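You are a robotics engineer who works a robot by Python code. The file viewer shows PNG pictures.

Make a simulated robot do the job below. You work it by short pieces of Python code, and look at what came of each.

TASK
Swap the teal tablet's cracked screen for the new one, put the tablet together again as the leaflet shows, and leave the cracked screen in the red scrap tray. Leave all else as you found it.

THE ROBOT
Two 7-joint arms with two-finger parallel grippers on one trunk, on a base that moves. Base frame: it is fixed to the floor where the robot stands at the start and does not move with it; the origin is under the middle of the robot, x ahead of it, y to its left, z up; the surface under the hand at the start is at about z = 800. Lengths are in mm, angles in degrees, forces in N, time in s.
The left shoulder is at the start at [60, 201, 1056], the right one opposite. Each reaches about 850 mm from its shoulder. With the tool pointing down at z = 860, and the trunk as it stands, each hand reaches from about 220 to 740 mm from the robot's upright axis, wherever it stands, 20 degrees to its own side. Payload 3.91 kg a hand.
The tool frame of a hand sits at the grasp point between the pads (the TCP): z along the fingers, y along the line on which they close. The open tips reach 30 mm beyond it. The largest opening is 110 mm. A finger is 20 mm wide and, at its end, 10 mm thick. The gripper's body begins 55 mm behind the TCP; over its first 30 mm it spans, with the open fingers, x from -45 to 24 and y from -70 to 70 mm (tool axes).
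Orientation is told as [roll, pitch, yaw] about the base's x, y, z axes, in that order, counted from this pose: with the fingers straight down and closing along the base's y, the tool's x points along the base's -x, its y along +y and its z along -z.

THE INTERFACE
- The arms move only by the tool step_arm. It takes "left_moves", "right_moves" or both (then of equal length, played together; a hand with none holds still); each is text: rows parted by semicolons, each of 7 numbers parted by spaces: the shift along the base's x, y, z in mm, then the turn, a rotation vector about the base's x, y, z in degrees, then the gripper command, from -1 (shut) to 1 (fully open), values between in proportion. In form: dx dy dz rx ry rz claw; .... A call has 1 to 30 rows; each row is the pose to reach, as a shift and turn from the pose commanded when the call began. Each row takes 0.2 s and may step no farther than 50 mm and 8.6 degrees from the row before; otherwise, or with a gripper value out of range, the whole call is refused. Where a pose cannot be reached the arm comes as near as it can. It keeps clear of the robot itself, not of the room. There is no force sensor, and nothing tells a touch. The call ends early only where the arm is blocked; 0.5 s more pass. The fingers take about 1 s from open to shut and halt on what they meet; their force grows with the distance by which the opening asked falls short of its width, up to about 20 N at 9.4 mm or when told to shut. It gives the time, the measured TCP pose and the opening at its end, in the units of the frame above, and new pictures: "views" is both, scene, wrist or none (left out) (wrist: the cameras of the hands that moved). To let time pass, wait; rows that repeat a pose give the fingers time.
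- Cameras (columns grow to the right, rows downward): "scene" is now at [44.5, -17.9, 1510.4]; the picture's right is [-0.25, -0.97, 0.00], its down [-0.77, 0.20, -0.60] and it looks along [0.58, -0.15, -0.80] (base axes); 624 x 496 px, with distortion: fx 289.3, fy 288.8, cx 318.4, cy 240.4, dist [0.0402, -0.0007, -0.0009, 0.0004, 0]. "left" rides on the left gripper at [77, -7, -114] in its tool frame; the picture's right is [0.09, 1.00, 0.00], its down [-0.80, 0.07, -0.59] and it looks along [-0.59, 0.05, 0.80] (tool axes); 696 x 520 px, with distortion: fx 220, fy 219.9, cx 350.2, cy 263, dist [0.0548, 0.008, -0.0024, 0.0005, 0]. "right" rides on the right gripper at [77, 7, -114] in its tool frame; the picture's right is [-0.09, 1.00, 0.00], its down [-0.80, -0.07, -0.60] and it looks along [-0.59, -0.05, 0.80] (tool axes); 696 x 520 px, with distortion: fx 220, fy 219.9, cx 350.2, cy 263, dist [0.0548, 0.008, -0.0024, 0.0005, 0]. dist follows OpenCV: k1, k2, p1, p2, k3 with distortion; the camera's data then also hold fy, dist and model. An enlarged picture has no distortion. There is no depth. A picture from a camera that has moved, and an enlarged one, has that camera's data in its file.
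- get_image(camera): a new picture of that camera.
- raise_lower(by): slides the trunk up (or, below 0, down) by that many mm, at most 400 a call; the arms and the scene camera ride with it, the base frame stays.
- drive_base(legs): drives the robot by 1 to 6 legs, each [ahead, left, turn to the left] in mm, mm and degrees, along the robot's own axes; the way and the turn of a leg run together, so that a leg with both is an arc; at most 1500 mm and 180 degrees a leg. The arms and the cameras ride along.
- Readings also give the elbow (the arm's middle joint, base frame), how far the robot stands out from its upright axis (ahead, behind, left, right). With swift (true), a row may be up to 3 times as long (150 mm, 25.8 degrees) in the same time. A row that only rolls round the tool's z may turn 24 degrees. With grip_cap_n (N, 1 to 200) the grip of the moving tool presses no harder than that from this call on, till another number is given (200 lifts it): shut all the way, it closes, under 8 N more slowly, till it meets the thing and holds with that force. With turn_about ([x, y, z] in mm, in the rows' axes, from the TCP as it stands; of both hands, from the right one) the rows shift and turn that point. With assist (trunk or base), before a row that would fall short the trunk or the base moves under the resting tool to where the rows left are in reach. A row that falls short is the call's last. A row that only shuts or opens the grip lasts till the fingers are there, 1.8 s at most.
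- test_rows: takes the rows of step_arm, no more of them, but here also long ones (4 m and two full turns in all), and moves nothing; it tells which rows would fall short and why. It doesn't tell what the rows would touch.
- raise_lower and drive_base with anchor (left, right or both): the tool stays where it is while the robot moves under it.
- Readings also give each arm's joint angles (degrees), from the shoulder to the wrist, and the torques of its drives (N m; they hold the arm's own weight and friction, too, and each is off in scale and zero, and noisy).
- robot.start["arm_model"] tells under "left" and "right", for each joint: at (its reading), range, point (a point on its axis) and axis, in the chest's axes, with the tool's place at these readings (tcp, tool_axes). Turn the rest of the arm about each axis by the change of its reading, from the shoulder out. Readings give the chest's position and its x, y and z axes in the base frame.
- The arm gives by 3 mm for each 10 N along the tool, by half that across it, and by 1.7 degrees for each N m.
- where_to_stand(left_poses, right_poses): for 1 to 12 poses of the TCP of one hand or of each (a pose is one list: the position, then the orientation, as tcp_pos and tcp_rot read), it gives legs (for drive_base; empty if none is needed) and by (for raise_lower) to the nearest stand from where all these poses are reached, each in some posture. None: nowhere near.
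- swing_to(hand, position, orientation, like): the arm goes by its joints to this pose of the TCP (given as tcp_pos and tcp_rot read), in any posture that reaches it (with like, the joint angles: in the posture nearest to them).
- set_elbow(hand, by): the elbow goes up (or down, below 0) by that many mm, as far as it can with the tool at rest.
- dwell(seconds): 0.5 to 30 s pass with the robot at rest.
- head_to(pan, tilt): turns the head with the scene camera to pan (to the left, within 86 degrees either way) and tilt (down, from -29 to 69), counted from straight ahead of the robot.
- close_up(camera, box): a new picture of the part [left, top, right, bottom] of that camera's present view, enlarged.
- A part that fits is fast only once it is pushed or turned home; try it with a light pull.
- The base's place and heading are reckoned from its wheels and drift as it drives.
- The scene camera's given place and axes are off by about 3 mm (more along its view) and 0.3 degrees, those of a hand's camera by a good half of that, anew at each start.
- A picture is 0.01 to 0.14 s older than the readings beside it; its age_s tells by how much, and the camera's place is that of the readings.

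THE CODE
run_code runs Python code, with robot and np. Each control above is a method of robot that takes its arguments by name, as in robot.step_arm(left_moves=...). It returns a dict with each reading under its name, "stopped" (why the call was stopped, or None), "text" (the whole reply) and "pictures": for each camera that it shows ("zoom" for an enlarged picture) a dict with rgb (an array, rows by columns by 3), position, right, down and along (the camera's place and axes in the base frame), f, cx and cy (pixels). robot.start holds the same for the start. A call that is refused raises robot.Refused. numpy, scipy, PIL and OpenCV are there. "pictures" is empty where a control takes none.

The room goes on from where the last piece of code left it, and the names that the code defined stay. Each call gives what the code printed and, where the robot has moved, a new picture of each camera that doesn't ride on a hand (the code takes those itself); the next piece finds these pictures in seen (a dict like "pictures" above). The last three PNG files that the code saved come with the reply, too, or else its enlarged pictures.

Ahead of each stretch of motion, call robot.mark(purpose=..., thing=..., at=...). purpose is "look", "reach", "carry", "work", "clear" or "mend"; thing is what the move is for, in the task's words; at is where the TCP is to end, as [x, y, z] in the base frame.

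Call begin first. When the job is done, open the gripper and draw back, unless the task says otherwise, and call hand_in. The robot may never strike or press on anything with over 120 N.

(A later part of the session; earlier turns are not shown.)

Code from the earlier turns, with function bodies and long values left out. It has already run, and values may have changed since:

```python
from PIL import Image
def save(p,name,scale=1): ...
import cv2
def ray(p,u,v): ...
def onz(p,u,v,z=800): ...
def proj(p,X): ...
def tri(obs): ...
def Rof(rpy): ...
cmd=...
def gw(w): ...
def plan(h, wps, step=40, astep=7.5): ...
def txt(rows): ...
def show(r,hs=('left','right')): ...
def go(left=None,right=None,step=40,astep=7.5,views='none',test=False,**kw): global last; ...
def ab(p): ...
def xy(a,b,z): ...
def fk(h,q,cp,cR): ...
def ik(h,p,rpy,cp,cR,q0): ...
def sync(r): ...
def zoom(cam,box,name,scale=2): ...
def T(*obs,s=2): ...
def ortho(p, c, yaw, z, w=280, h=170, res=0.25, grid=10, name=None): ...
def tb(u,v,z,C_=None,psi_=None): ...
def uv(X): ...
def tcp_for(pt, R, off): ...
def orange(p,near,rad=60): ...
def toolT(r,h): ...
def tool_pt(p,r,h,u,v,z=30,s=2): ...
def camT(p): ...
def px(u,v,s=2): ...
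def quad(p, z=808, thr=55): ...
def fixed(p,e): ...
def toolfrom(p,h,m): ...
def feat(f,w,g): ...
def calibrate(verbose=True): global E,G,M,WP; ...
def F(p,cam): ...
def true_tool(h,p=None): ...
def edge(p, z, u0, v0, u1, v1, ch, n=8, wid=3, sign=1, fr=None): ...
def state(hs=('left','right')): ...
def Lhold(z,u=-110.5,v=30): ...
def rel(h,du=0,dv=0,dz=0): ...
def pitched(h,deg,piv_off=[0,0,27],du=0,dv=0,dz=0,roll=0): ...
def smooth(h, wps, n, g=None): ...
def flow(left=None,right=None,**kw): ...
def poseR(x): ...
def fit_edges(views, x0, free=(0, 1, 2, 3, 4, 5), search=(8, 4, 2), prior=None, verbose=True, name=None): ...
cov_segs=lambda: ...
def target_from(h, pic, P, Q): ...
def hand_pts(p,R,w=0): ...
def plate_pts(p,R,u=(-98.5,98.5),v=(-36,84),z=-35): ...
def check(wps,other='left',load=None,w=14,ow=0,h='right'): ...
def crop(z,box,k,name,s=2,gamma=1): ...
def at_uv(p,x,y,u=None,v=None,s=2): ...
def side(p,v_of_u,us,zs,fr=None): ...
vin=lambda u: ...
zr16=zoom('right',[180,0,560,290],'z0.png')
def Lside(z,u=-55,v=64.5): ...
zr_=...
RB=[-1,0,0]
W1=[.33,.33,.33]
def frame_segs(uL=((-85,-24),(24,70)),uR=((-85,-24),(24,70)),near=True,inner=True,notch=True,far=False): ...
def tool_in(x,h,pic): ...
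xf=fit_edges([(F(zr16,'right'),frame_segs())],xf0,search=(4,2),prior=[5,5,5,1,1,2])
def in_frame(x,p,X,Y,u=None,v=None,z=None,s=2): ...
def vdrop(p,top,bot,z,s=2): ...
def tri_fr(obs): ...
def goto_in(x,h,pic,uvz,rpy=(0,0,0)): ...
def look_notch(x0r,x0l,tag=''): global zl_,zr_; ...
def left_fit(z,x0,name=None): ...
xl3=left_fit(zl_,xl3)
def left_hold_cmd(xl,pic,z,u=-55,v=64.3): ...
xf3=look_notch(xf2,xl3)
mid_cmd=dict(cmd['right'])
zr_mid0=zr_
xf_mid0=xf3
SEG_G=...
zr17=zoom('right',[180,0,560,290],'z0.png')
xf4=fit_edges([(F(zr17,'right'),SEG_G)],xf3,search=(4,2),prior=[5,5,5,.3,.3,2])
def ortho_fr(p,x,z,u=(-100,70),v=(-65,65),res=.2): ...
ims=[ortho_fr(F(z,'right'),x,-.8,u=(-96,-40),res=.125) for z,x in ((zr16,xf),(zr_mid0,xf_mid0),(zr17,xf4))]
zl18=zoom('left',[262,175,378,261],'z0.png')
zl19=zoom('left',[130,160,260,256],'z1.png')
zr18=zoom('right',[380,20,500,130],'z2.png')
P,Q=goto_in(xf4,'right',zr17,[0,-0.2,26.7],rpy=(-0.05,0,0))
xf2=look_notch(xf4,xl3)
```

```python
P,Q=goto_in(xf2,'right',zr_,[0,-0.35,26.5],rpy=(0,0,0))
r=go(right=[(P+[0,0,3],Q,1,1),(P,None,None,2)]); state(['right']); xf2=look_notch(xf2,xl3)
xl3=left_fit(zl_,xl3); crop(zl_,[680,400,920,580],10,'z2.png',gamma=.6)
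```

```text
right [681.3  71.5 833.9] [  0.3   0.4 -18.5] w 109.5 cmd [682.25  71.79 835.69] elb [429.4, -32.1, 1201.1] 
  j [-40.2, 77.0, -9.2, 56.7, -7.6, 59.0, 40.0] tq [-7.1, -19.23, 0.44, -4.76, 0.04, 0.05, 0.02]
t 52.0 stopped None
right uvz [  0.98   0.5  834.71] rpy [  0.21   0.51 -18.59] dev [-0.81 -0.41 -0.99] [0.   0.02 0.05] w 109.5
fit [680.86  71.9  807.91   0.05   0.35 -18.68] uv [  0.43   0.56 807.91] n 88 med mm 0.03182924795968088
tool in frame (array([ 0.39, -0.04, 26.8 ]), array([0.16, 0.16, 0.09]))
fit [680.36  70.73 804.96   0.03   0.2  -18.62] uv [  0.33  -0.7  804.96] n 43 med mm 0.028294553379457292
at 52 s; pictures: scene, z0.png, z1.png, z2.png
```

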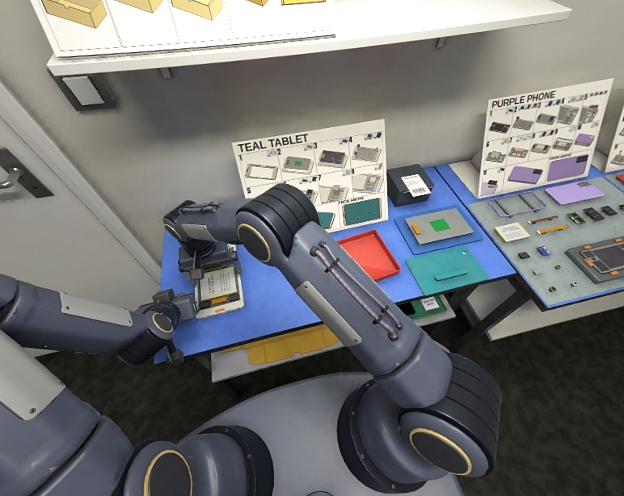

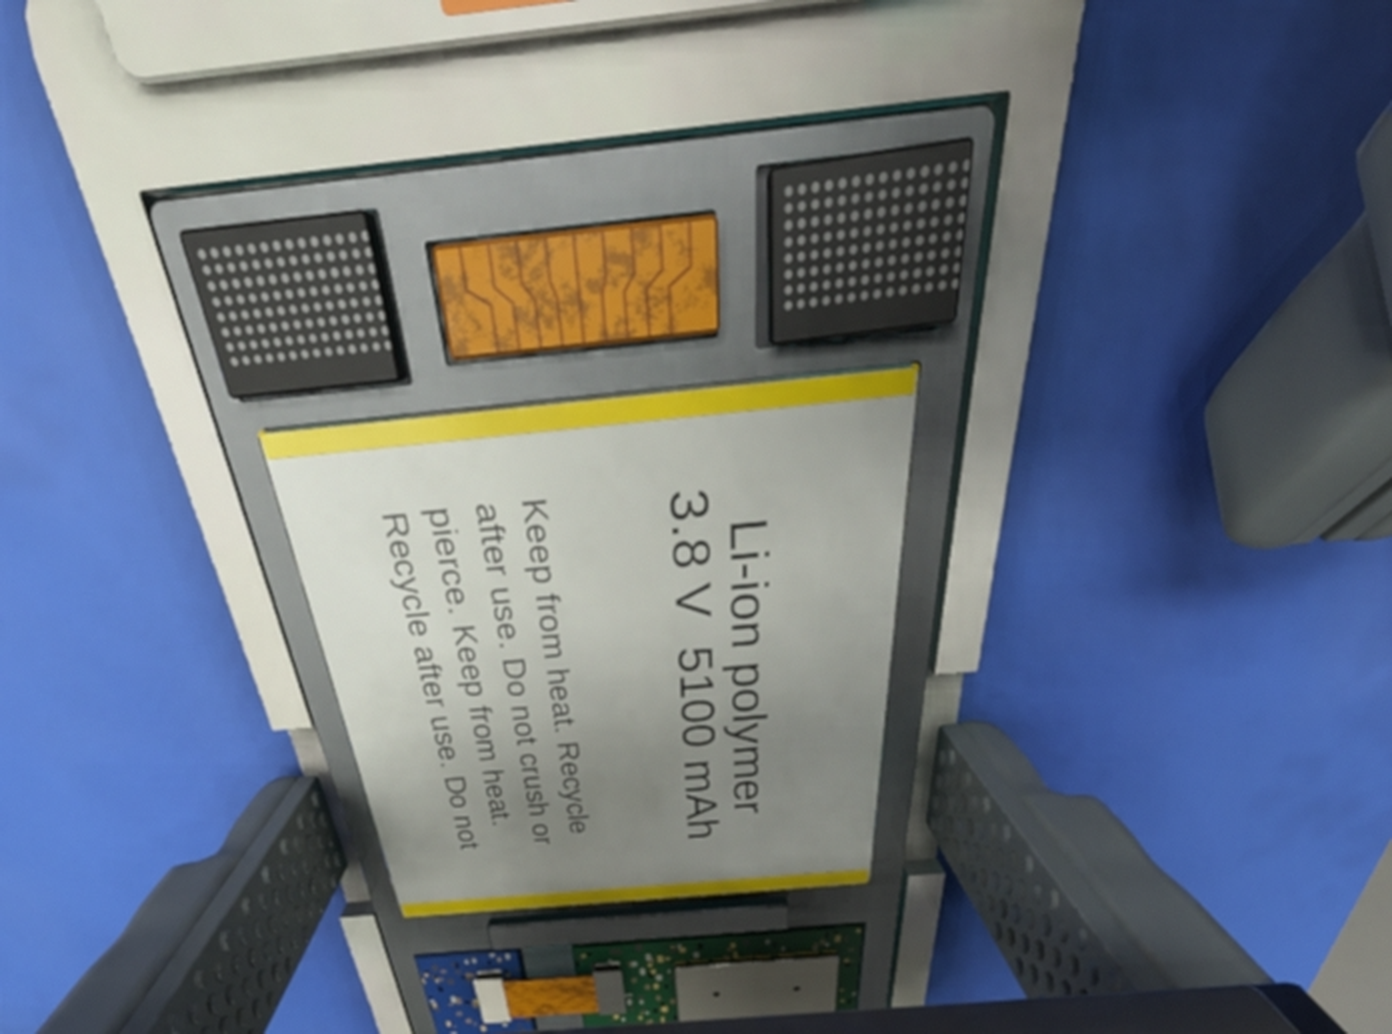

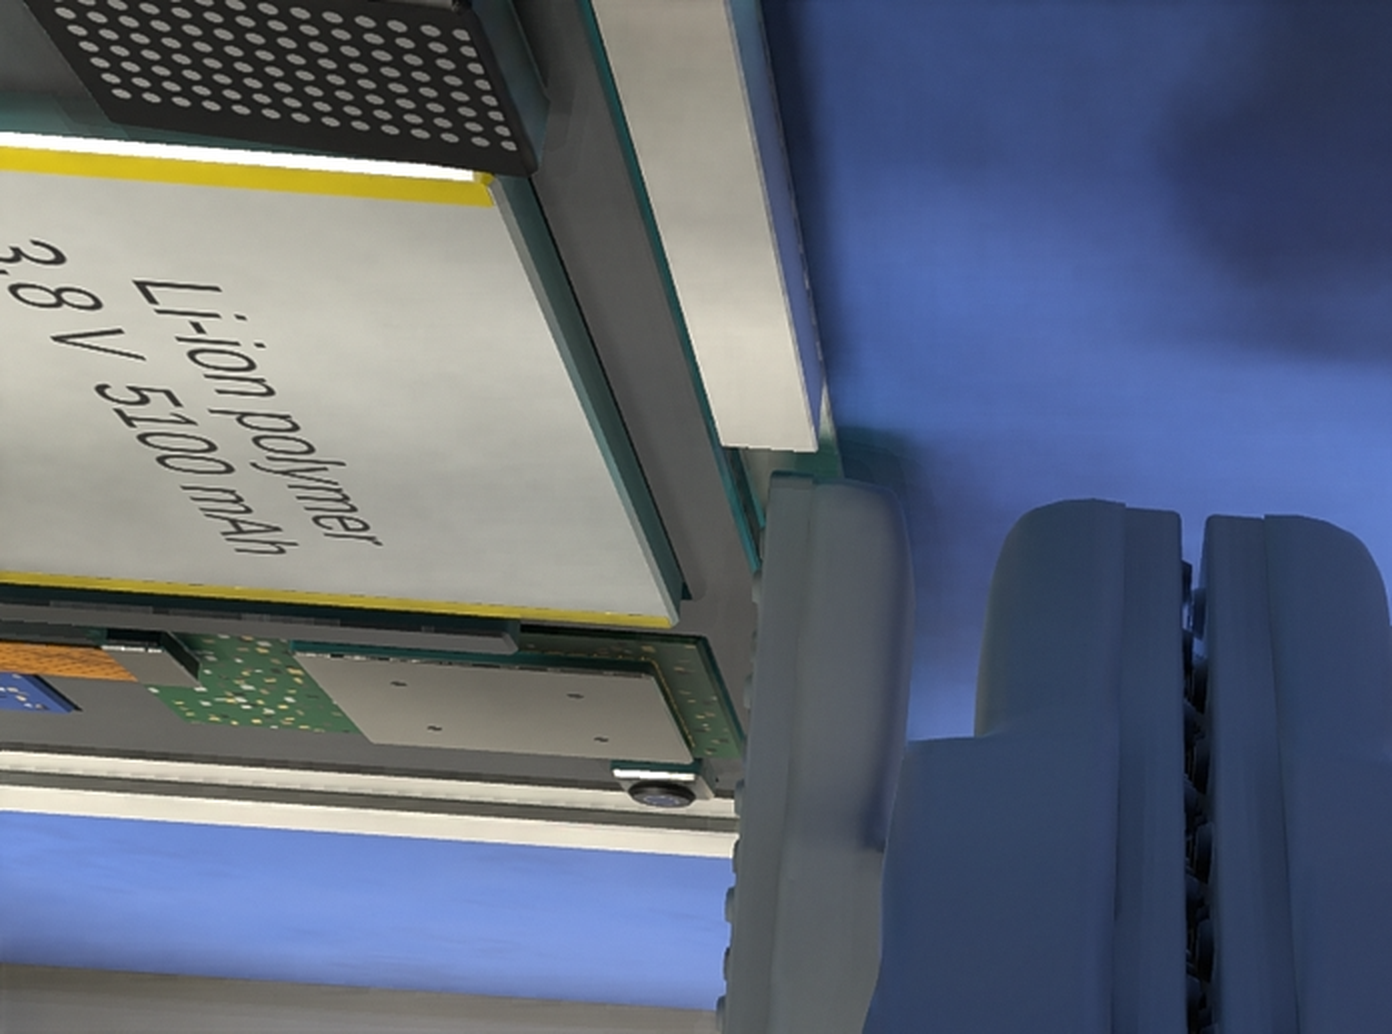

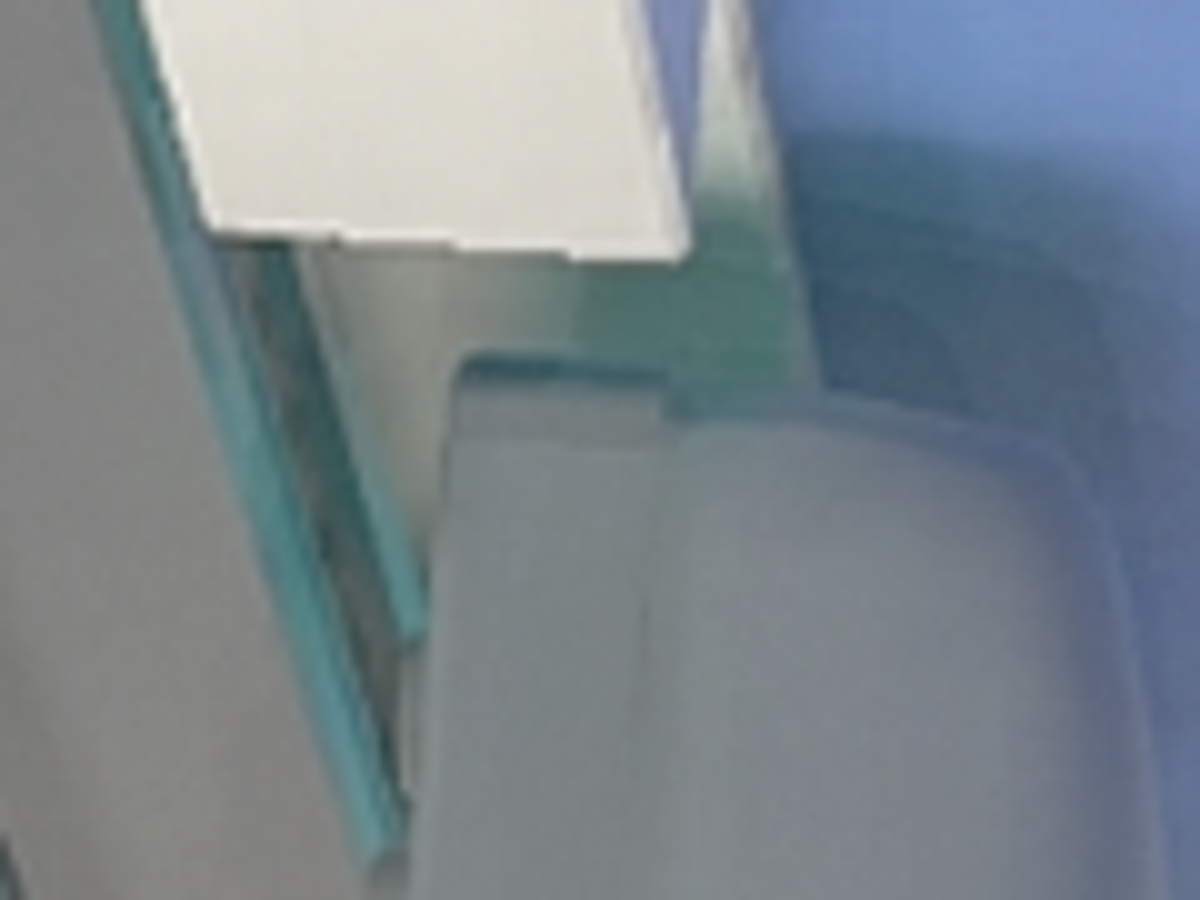

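```python
print(in_frame(xl3,F(zl_,'left'),784,471.6,u=-9.3))
P,Q=goto_in(xf2,'right',zr_,[0.39,-0.3,26.5],rpy=(0.05,0.16,0.09))
robot.mark(purpose='reach',thing="teal tablet's mid plate",at=P.tolist())
r=go(right=[(P,Q,1,1),(None,None,-1,1)]); state(['right']); xf2=look_notch(xf2,xl3)
xl3=left_fit(zl_,xl3); crop(zl_,[680,400,920,580],10,'z2.png',gamma=.6); zr_mid1=zr_; xf_mid1=xf2; mid_cmd=dict(cmd['right'])
```

```text
[-9.3  56.52 -2.33]
right [681.2  71.5 833.7] [  0.    0.1 -18.5] w 104.2 cmd [682.17  71.54 835.39] elb [430.6, -27.3, 1199.4] 
  j [-40.5, 77.0, -9.4, 56.9, -7.7, 58.8, 40.3] tq [-7.35, -18.73, 0.31, -4.75, 0.05, 0.22, 0.01]
t 53.3 stopped None
right uvz [  1.    -0.57 834.65] rpy [ -0.04  -0.04 -18.59] dev [-0.79 -1.22 -0.74] [-0.31 -0.45  0.05] w 104.2
fit [681.3   70.42 808.23  -0.05   0.11 -18.61] uv [  1.32  -0.69 808.23] n 88 med mm 0.01587393923390235
tool in frame (array([-0.38,  0.1 , 26.42]), array([ 0.01, -0.15,  0.02]))
fit [680.41  70.31 805.06   0.04   0.23 -18.52] uv [  0.52  -1.08 805.06] n 43 med mm 0.021068296401805905
at 53 s; pictures: scene, z0.png, z1.png, z2.png
```

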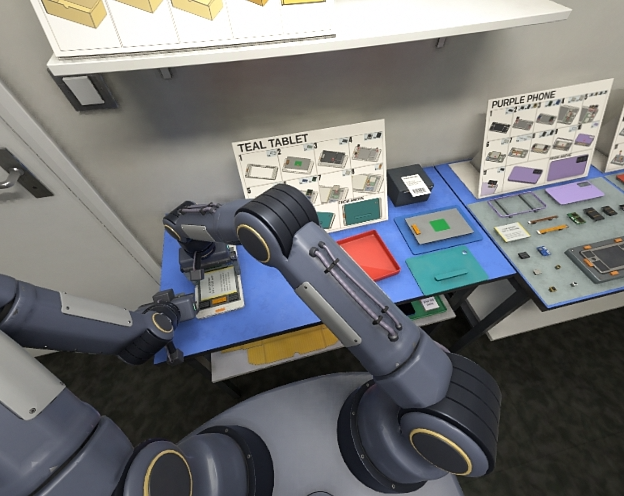

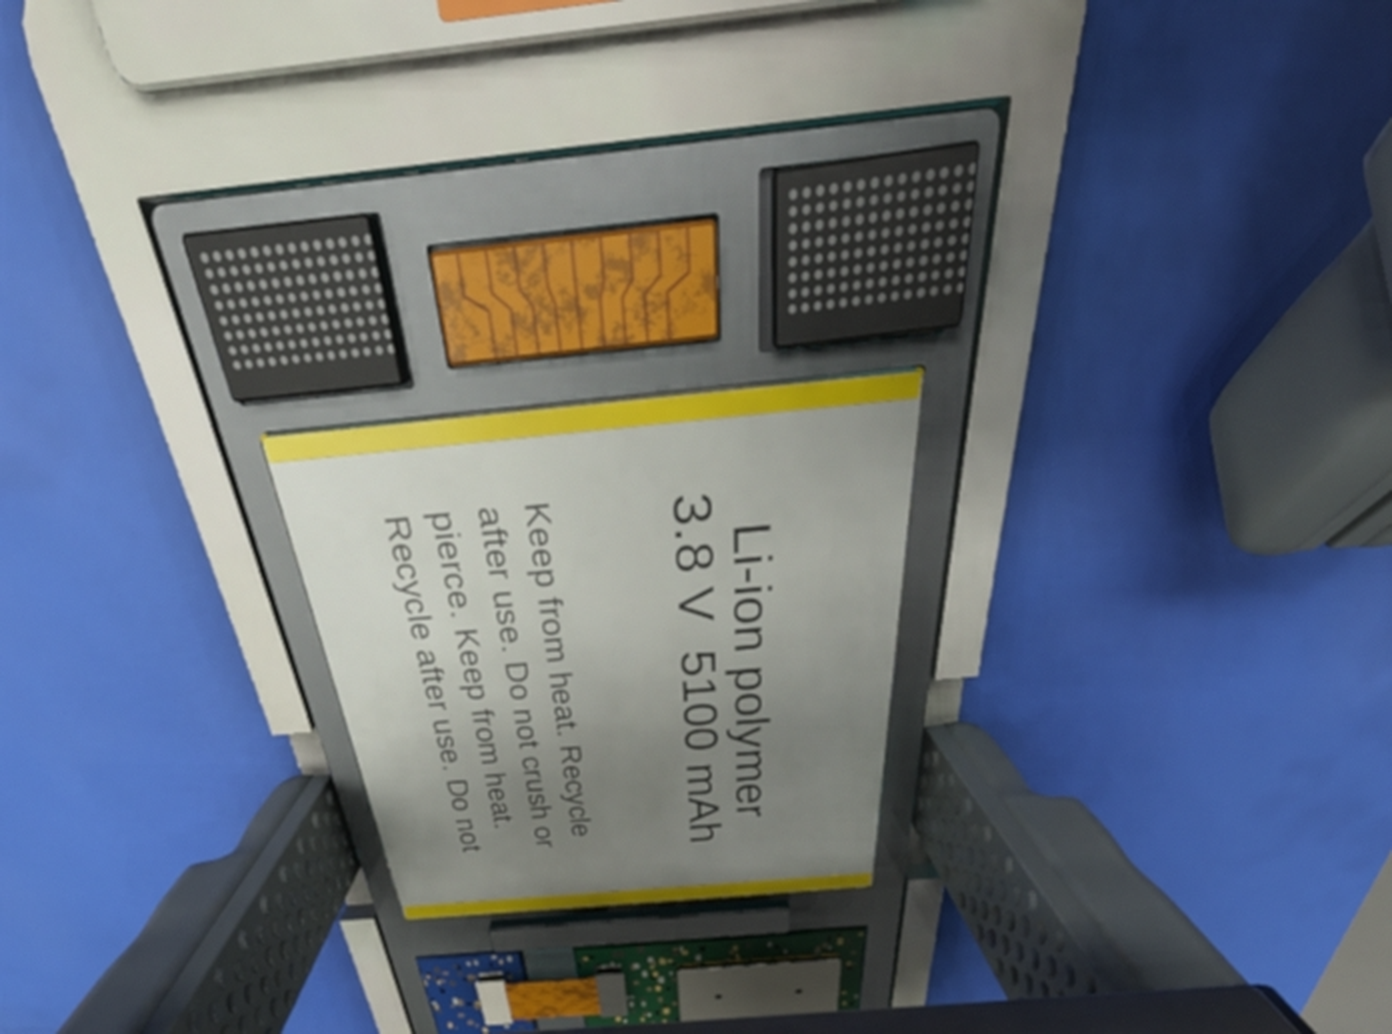

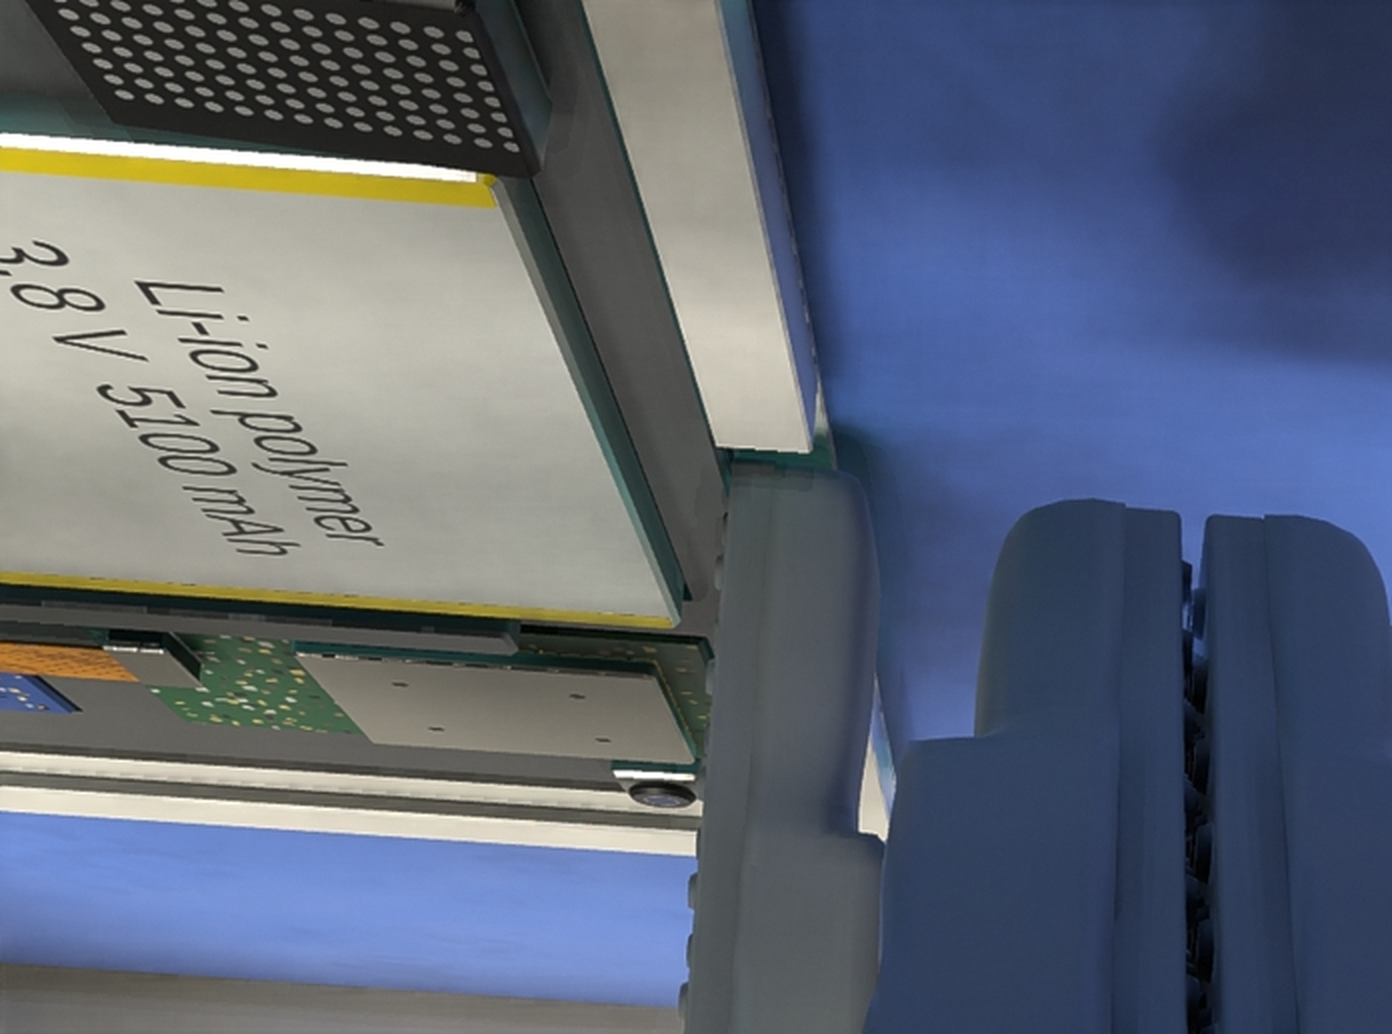

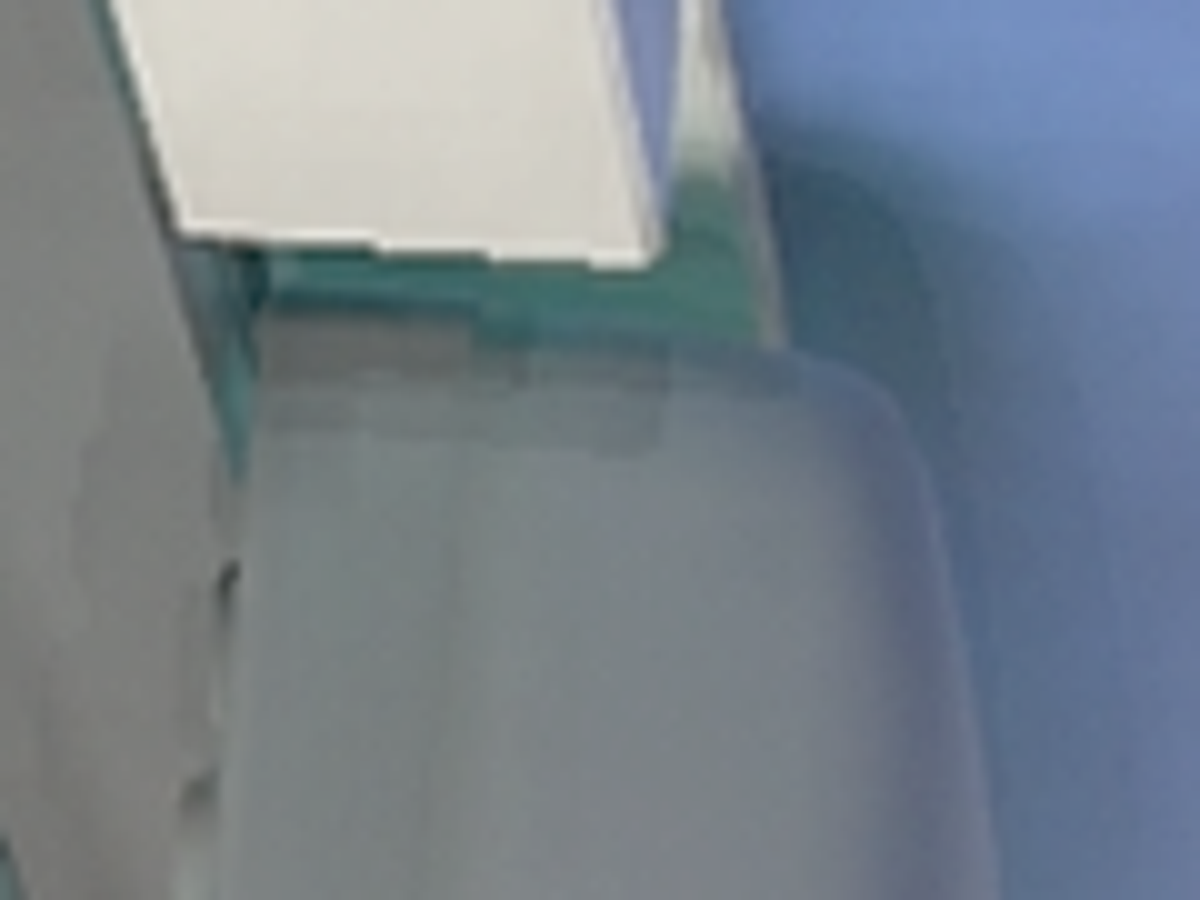

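```python
robot.mark(purpose='work',thing="teal tablet's mid plate",at=rel('right',0,0,3).tolist())
r=go(right=[(rel('right',0,0,3),None,None,3)]); state(['right']); xf2=look_notch(xf2,xl3)
xl4=left_fit(zl_,xl3); zl20=zoom('left',[140,120,340,270],'z2.png')
```

```text
right [679.3  71.3 836.8] [  0.    0.2 -18.5] w 104.2 cmd [682.17  71.54 838.39] elb [432.1, -30.3, 1204.1] 
  j [-40.5, 76.6, -9.4, 57.1, -7.8, 59.1, 40.2] tq [-7.78, -18.75, 0.38, -5.44, 0.01, 0.31, -0.03]
t 54.1 stopped None
right uvz [  0.26  -0.33 837.03] rpy [ -0.09   0.06 -18.6 ] dev [-1.52 -0.98 -1.37] [-0.32 -0.34  0.03] w 104.2
fit [681.02  71.06 809.16  -0.11   0.25 -18.63] uv [  0.85  -0.17 809.16] n 88 med mm 0.05927528749713158
tool in frame (array([-0.71, -0.21, 27.86]), array([ 0.02, -0.19,  0.02]))
fit [679.66  70.21 805.5    0.02  -0.03 -18.47] uv [ -0.16  -1.42 805.5 ] n 43 med mm 0.016136300845676584
at 54 s; pictures: scene, z0.png, z1.png, z2.png
```

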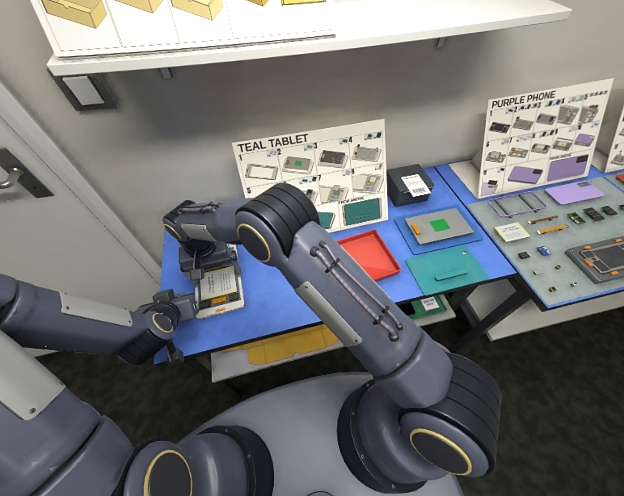

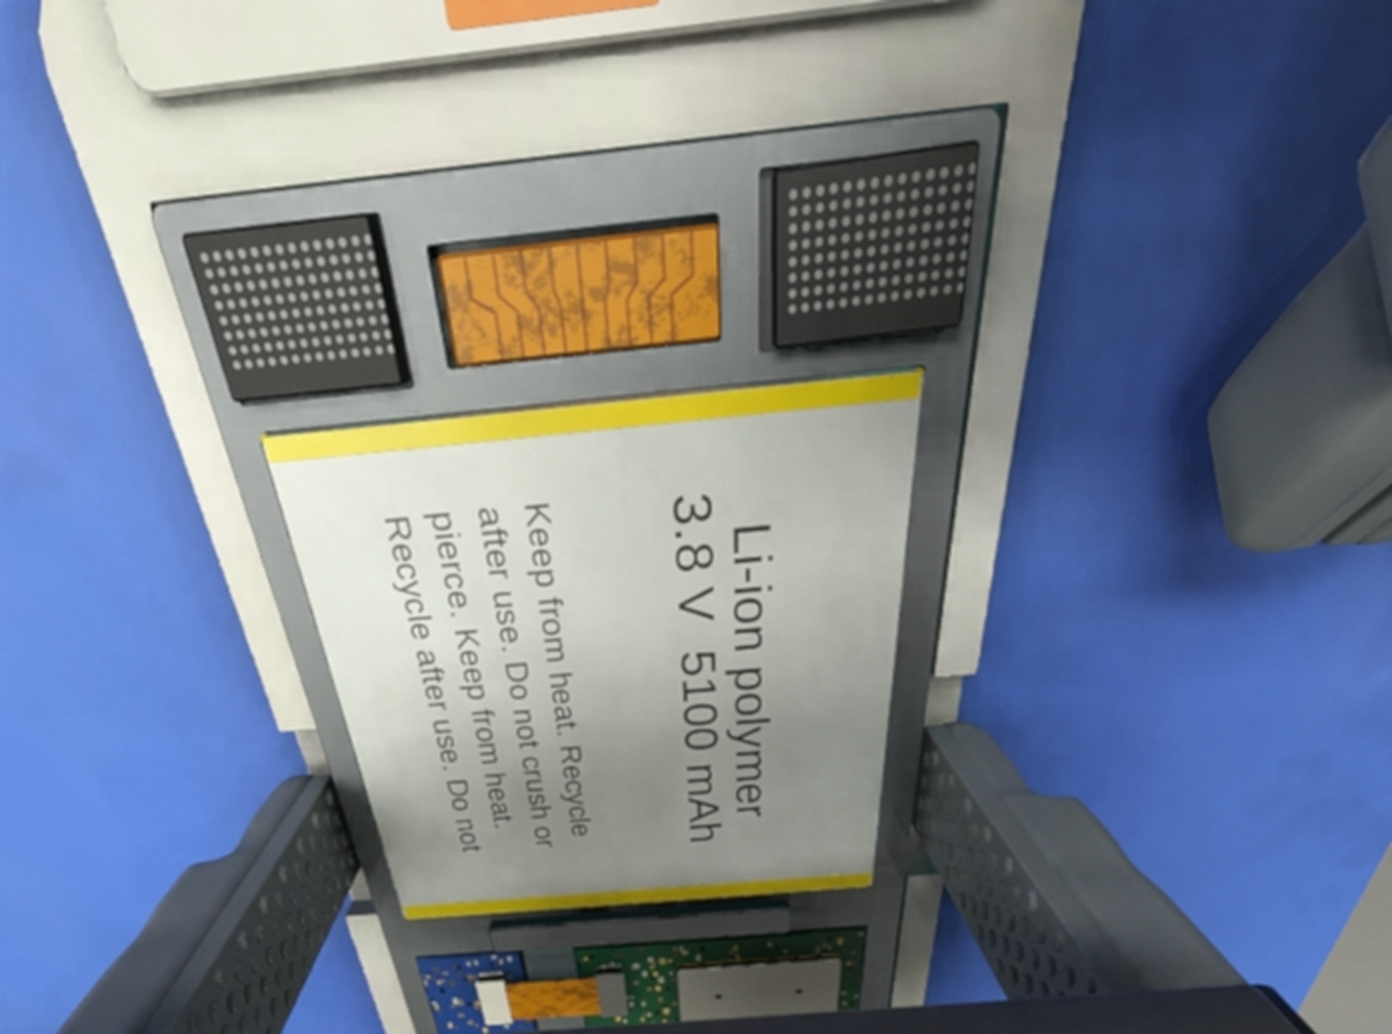

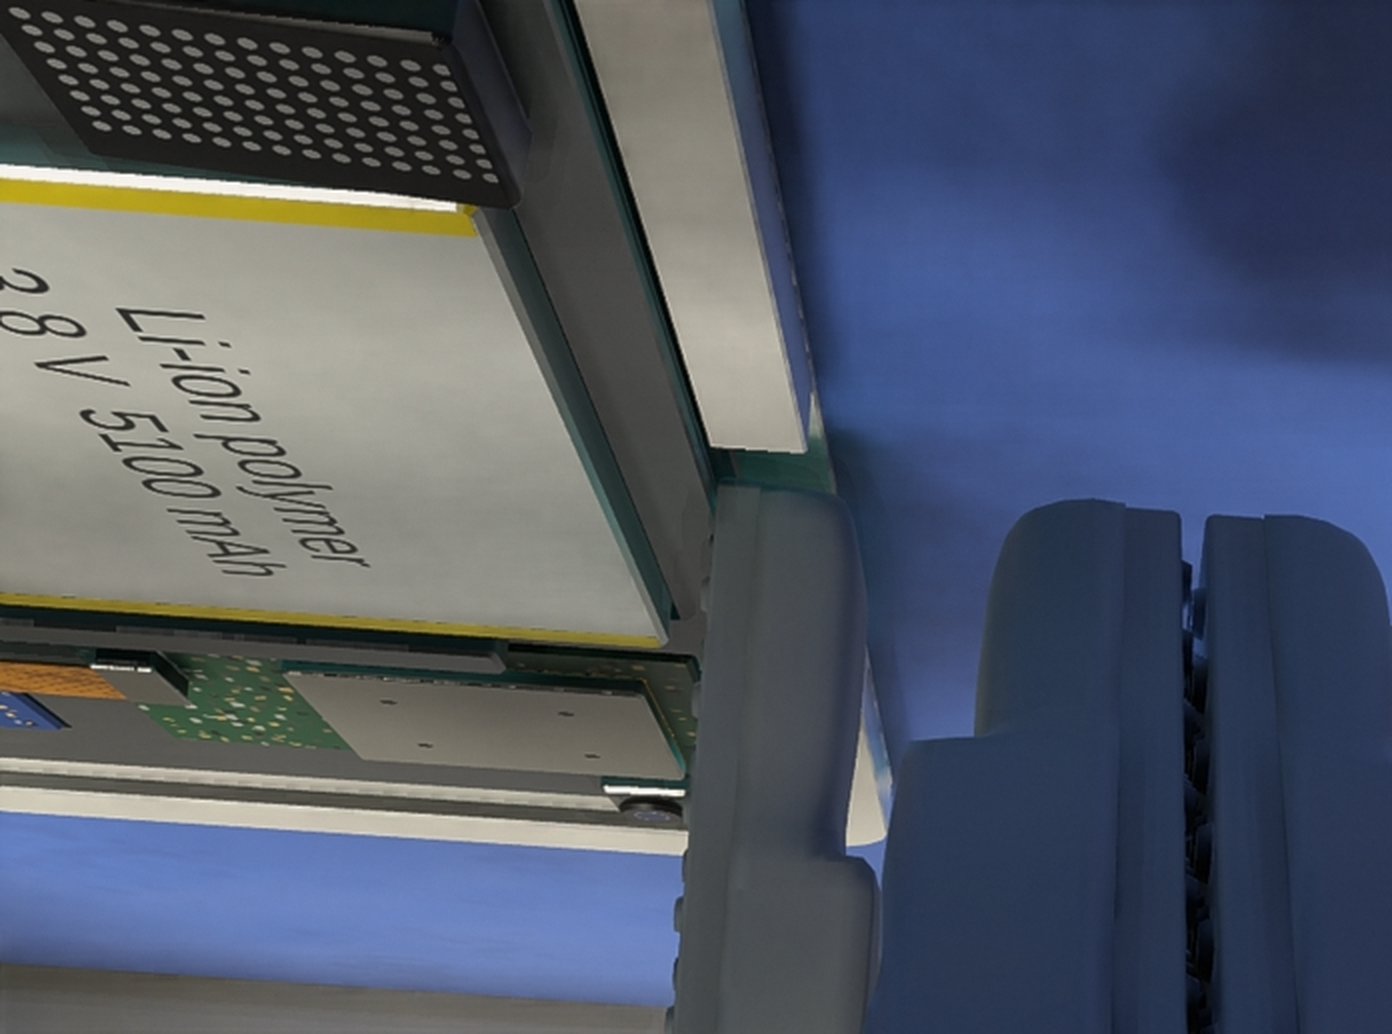

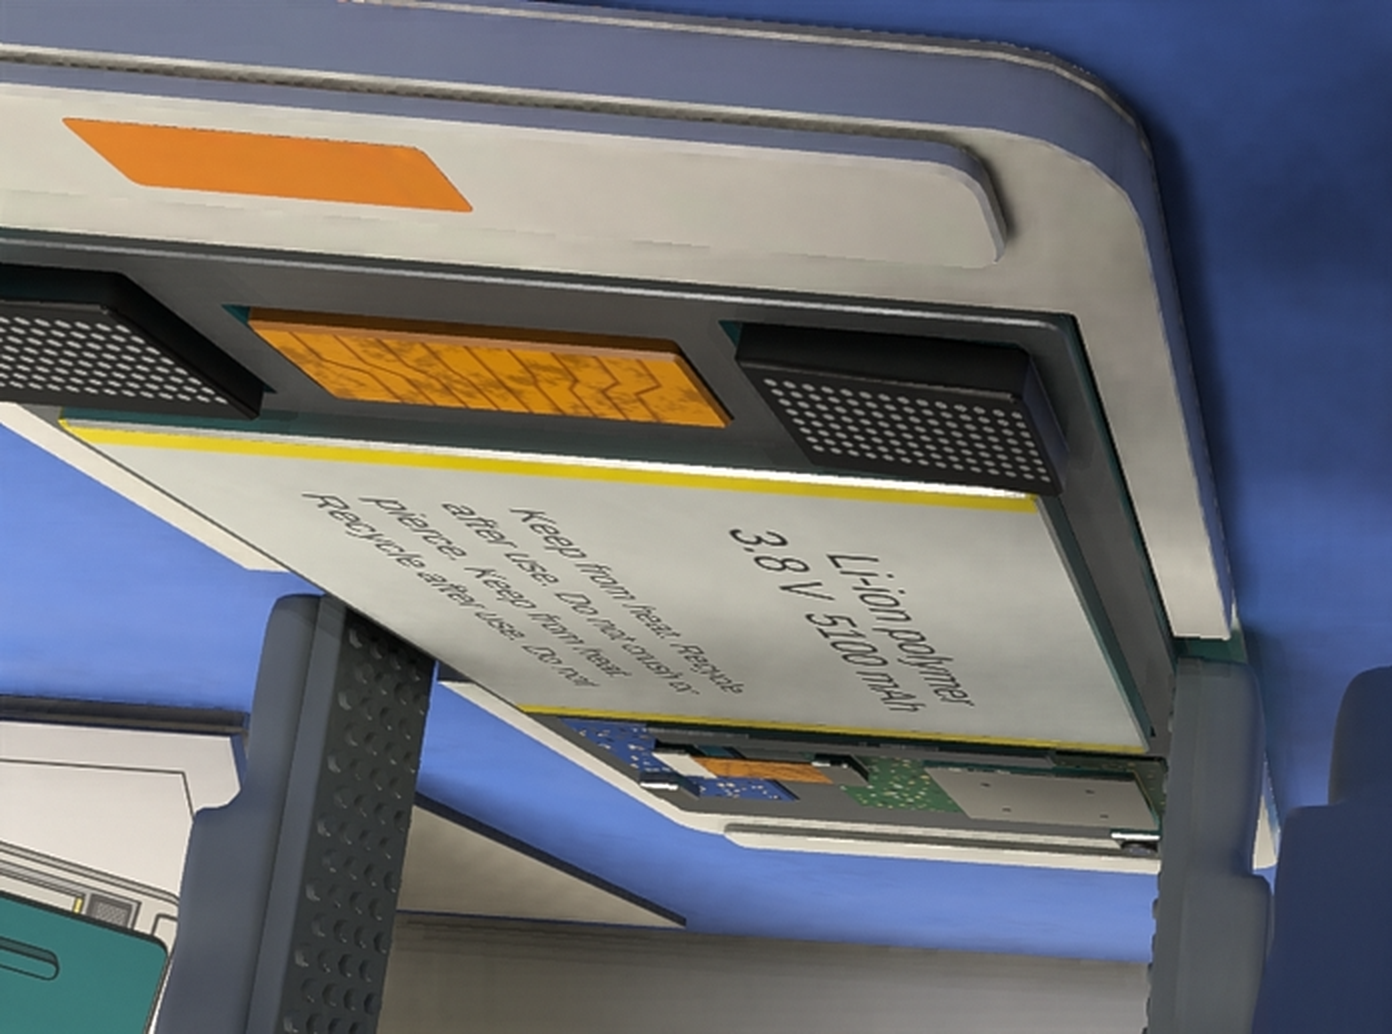

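```python
C=np.r_[xf2[:2],0]; psi=-18.55
p_=F(zl20,'left'); xl5=fit_edges([(p_,[((-85,53,0),(-22,53,0),W1,1),((-85,60.1,0),(-22,60.1,0),RB,1),((-20,54,0),(-20,59,0),W1,1),((-90.1,-10,0),(-90.1,45,0),W1,1),((-24,-60.1,0),(-60,-60.1,0),RB,1)])],xl4,search=(4,2),prior=[1.5,2,3,.2,.2,.3])
Xt=in_frame(xl5,p_,800,113,z=0); print('near edge',Xt,'bottom',in_frame(xl5,p_,800,29,u=Xt[0]), 'bar top',in_frame(xl5,p_,800,152,u=Xt[0]+1))
eR=cmd['right']['R'].as_euler('xyz',degrees=True)
mid_park=xy(580,138,836.0)
wp=[(rel('right',.5,.2,4),eR,-1,1.5),(rel('right',.5,0,13),eR,-1,1.5),(rel('right',-8,-60,17),eR,-1,3),(mid_park+xy(3,15,16),eR,-1,3.5),(mid_park+[0,0,7],eR,-1,1.5),(mid_park,eR,-1,1.5)]
check(wp,load=dict(u=(-90,90),v=(-53,53),z=-30),w=105)
robot.mark(purpose='carry',thing="teal tablet's mid plate",at=(mid_park-[0,0,4]).tolist())
r=flow(right=wp); state(['right'])
zr21=zoom('right',[180,0,560,290],'z0.png'); zl21=zoom('left',[0,60,380,300],'z1.png'); zs21=zoom('scene',[170,235,274,320],'z2.png')
```

```text
fit [680.2   69.83 805.06   0.04   0.18 -18.55] uv [ -0.39  -1.43 805.06] n 52 med mm 0.01282939169474625
near edge [-111.43   38.38    0.  ] bottom [-111.43   37.65   -6.28] bar top [-110.43   38.29    2.17]
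[620. 294. 841.] [  0.   0. -19.] other 25.0 leaflet 999 tray 999 low 810.0
[620. 294. 845.] [  0.   0. -19.] other 25.0 leaflet 999 tray 999 low 814.0
[620. 294. 851.] [  0.   0. -19.] other 24.0 leaflet 999 tray 999 low 820.0
[619. 286. 853.] [  0.   0. -19.] other 30.0 leaflet 999 tray 999 low 822.0
[617. 264. 855.] [  0.   0. -19.] other 34.0 leaflet 999 tray 999 low 824.0
[614. 239. 855.] [  0.   0. -19.] other 51.0 leaflet 72 tray 999 low 825.0
[608. 217. 855.] [  0.   0. -19.] other 59.0 leaflet -2 tray 999 low 824.0
[598. 191. 855.] [  0.   0. -19.] other 61.0 leaflet 8 tray 999 low 824.0
[588. 168. 853.] [  0.   0. -19.] other 73.0 leaflet 17 tray 999 low 823.0
[583. 151. 852.] [  0.   0. -19.] other 85.0 leaflet 22 tray 999 low 821.0
[580. 140. 846.] [  0.   0. -19.] other 95.0 leaflet 23 tray 999 low 815.0
[580. 138. 840.] [  0.   0. -19.] other 98.0 leaflet 22 tray 999 low 809.0
[580. 138. 836.] [  0.   0. -19.] other 97.0 leaflet 21 tray 999 low 805.0
right [592.  -63.3 835.9] [  0.1   0.2 -18.6] w 0.1 cmd [592.91 -62.49 836.  ] elb [391.6, -112.4, 1275.5] 
  j [-32.4, 58.1, -12.7, 90.8, -11.3, 40.9, 32.3] tq [-6.7, -14.21, 0.41, -2.84, 0.04, 0.2, 0.02]
t 57.5 stopped None
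right uvz [ -41.32 -155.81  836.54] rpy [ -0.04   0.04 -18.76] dev [-0.27 -1.16  0.54] [-0.28 -0.37 -0.13] w 0.1
at 58 s; pictures: scene, z0.png, z1.png, z2.png
```

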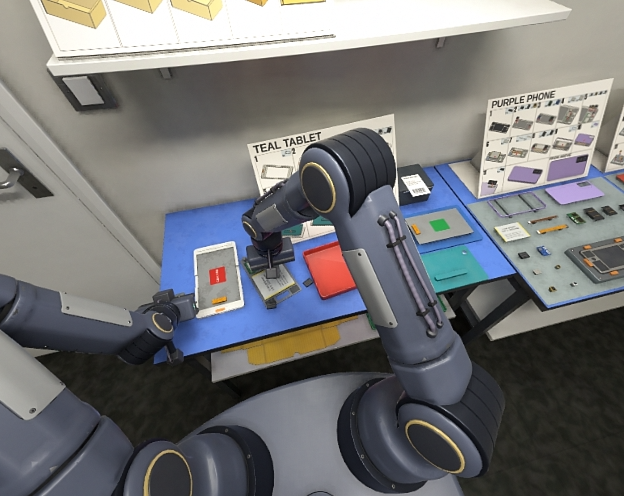

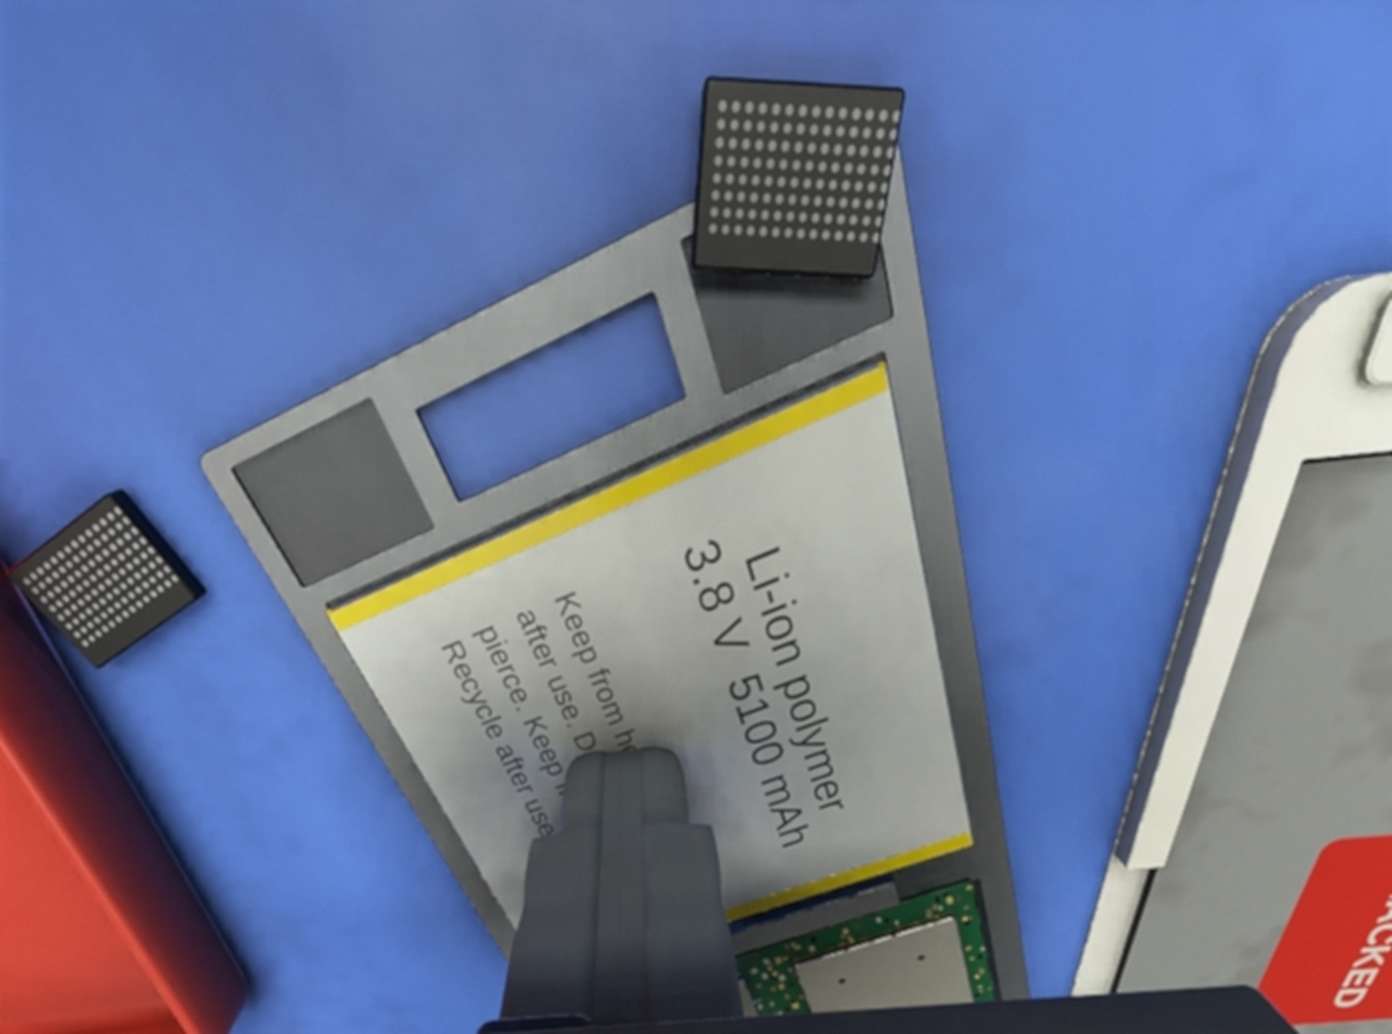

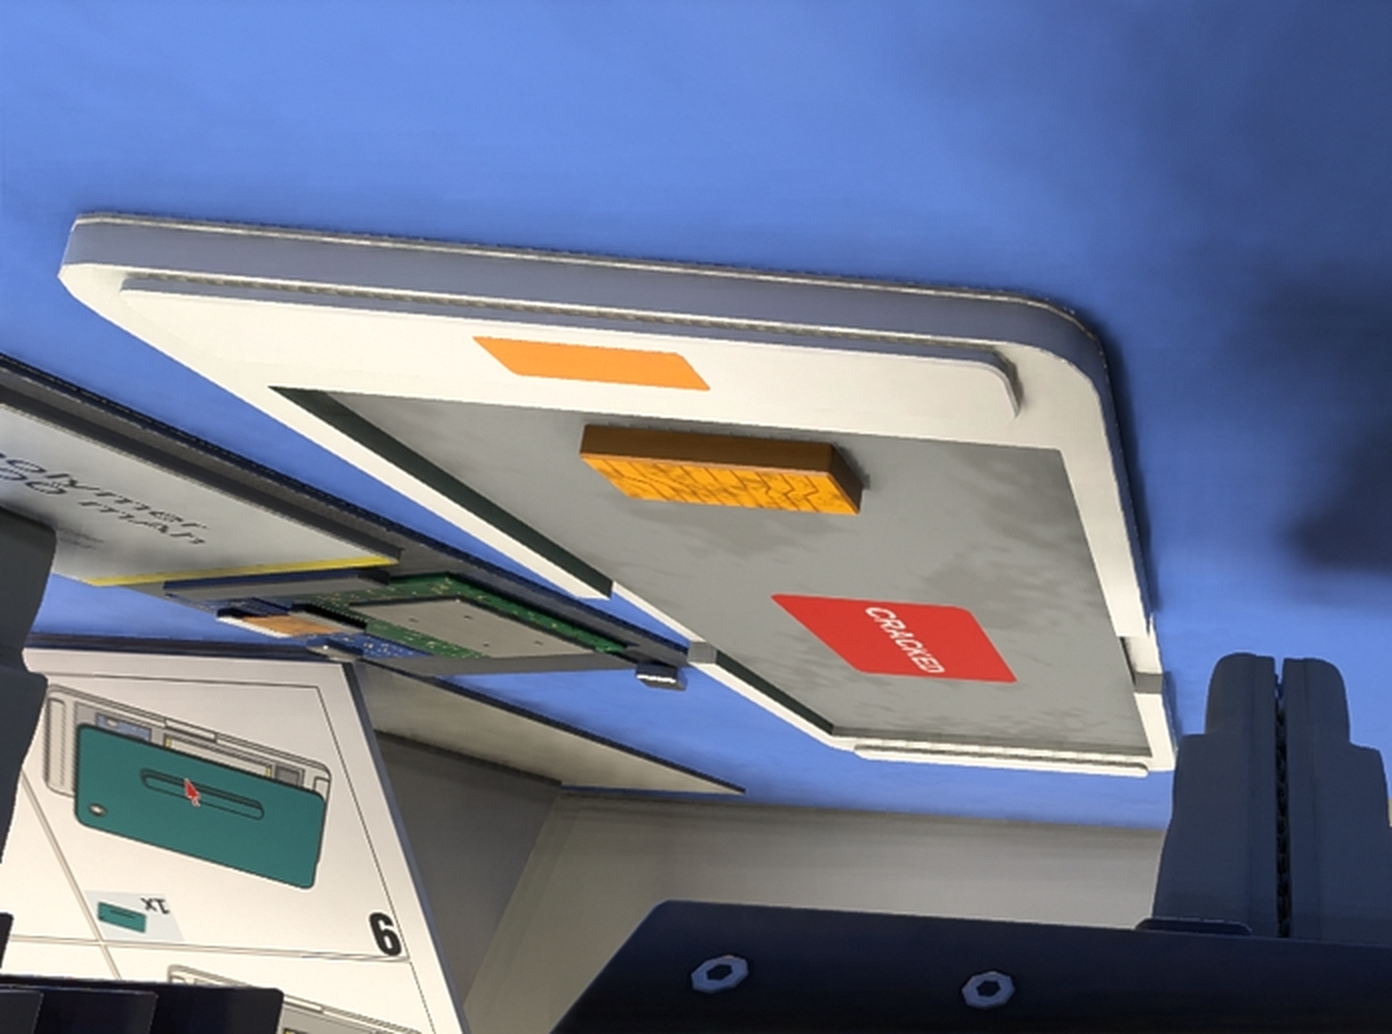

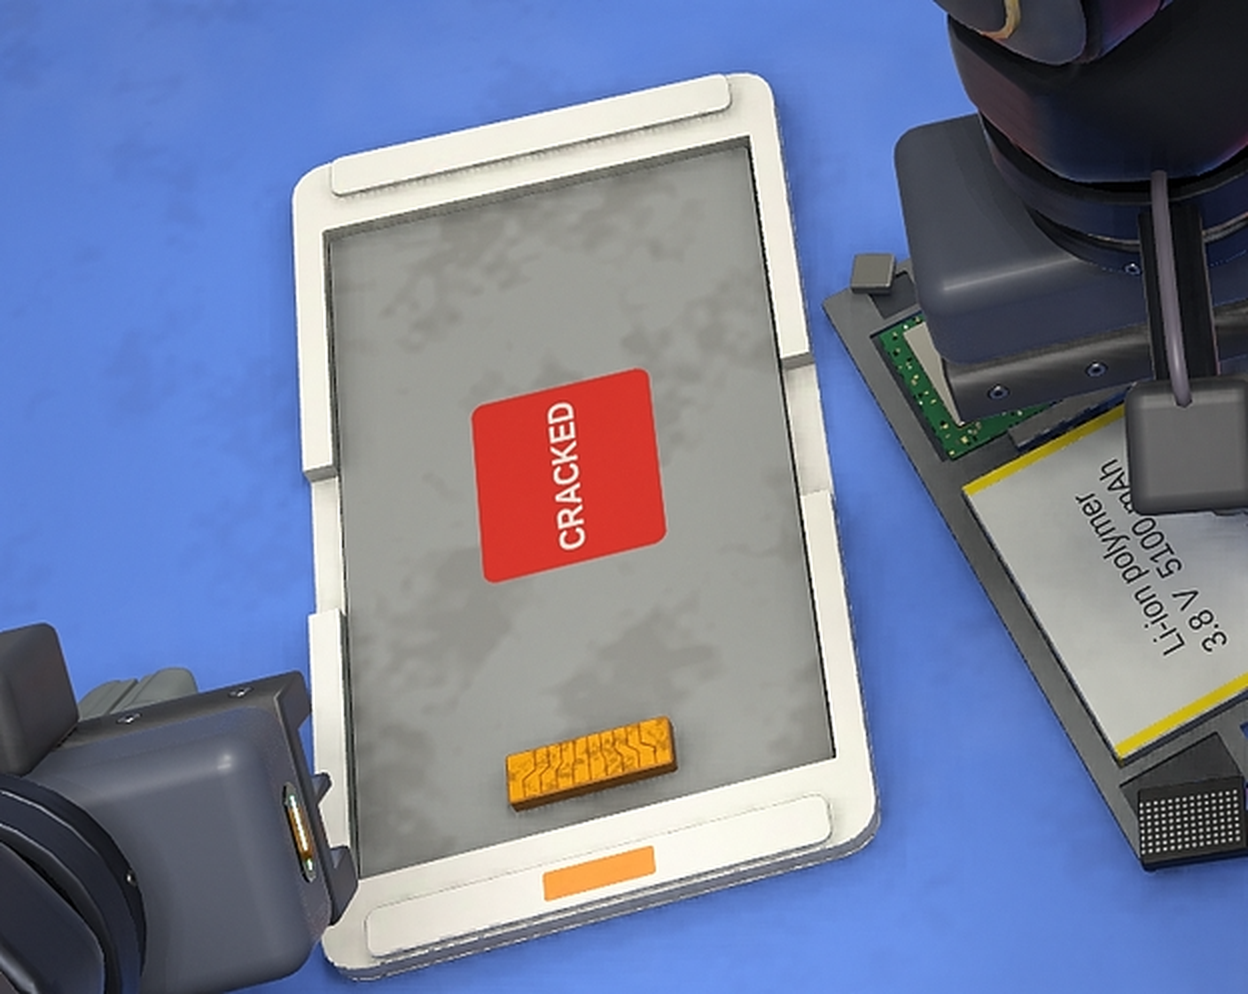

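```python
s22=robot.get_image(camera='scene')['pictures']['scene']
zs22=zoom('scene',[228,240,332,322],'z0.png'); zs23=zoom('scene',[220,100,420,260],'z1.png')
zl22=zoom('left',[60,170,240,270],'z2.png')
```

```text
at 58 s; pictures: z0.png, z1.png, z2.png
```

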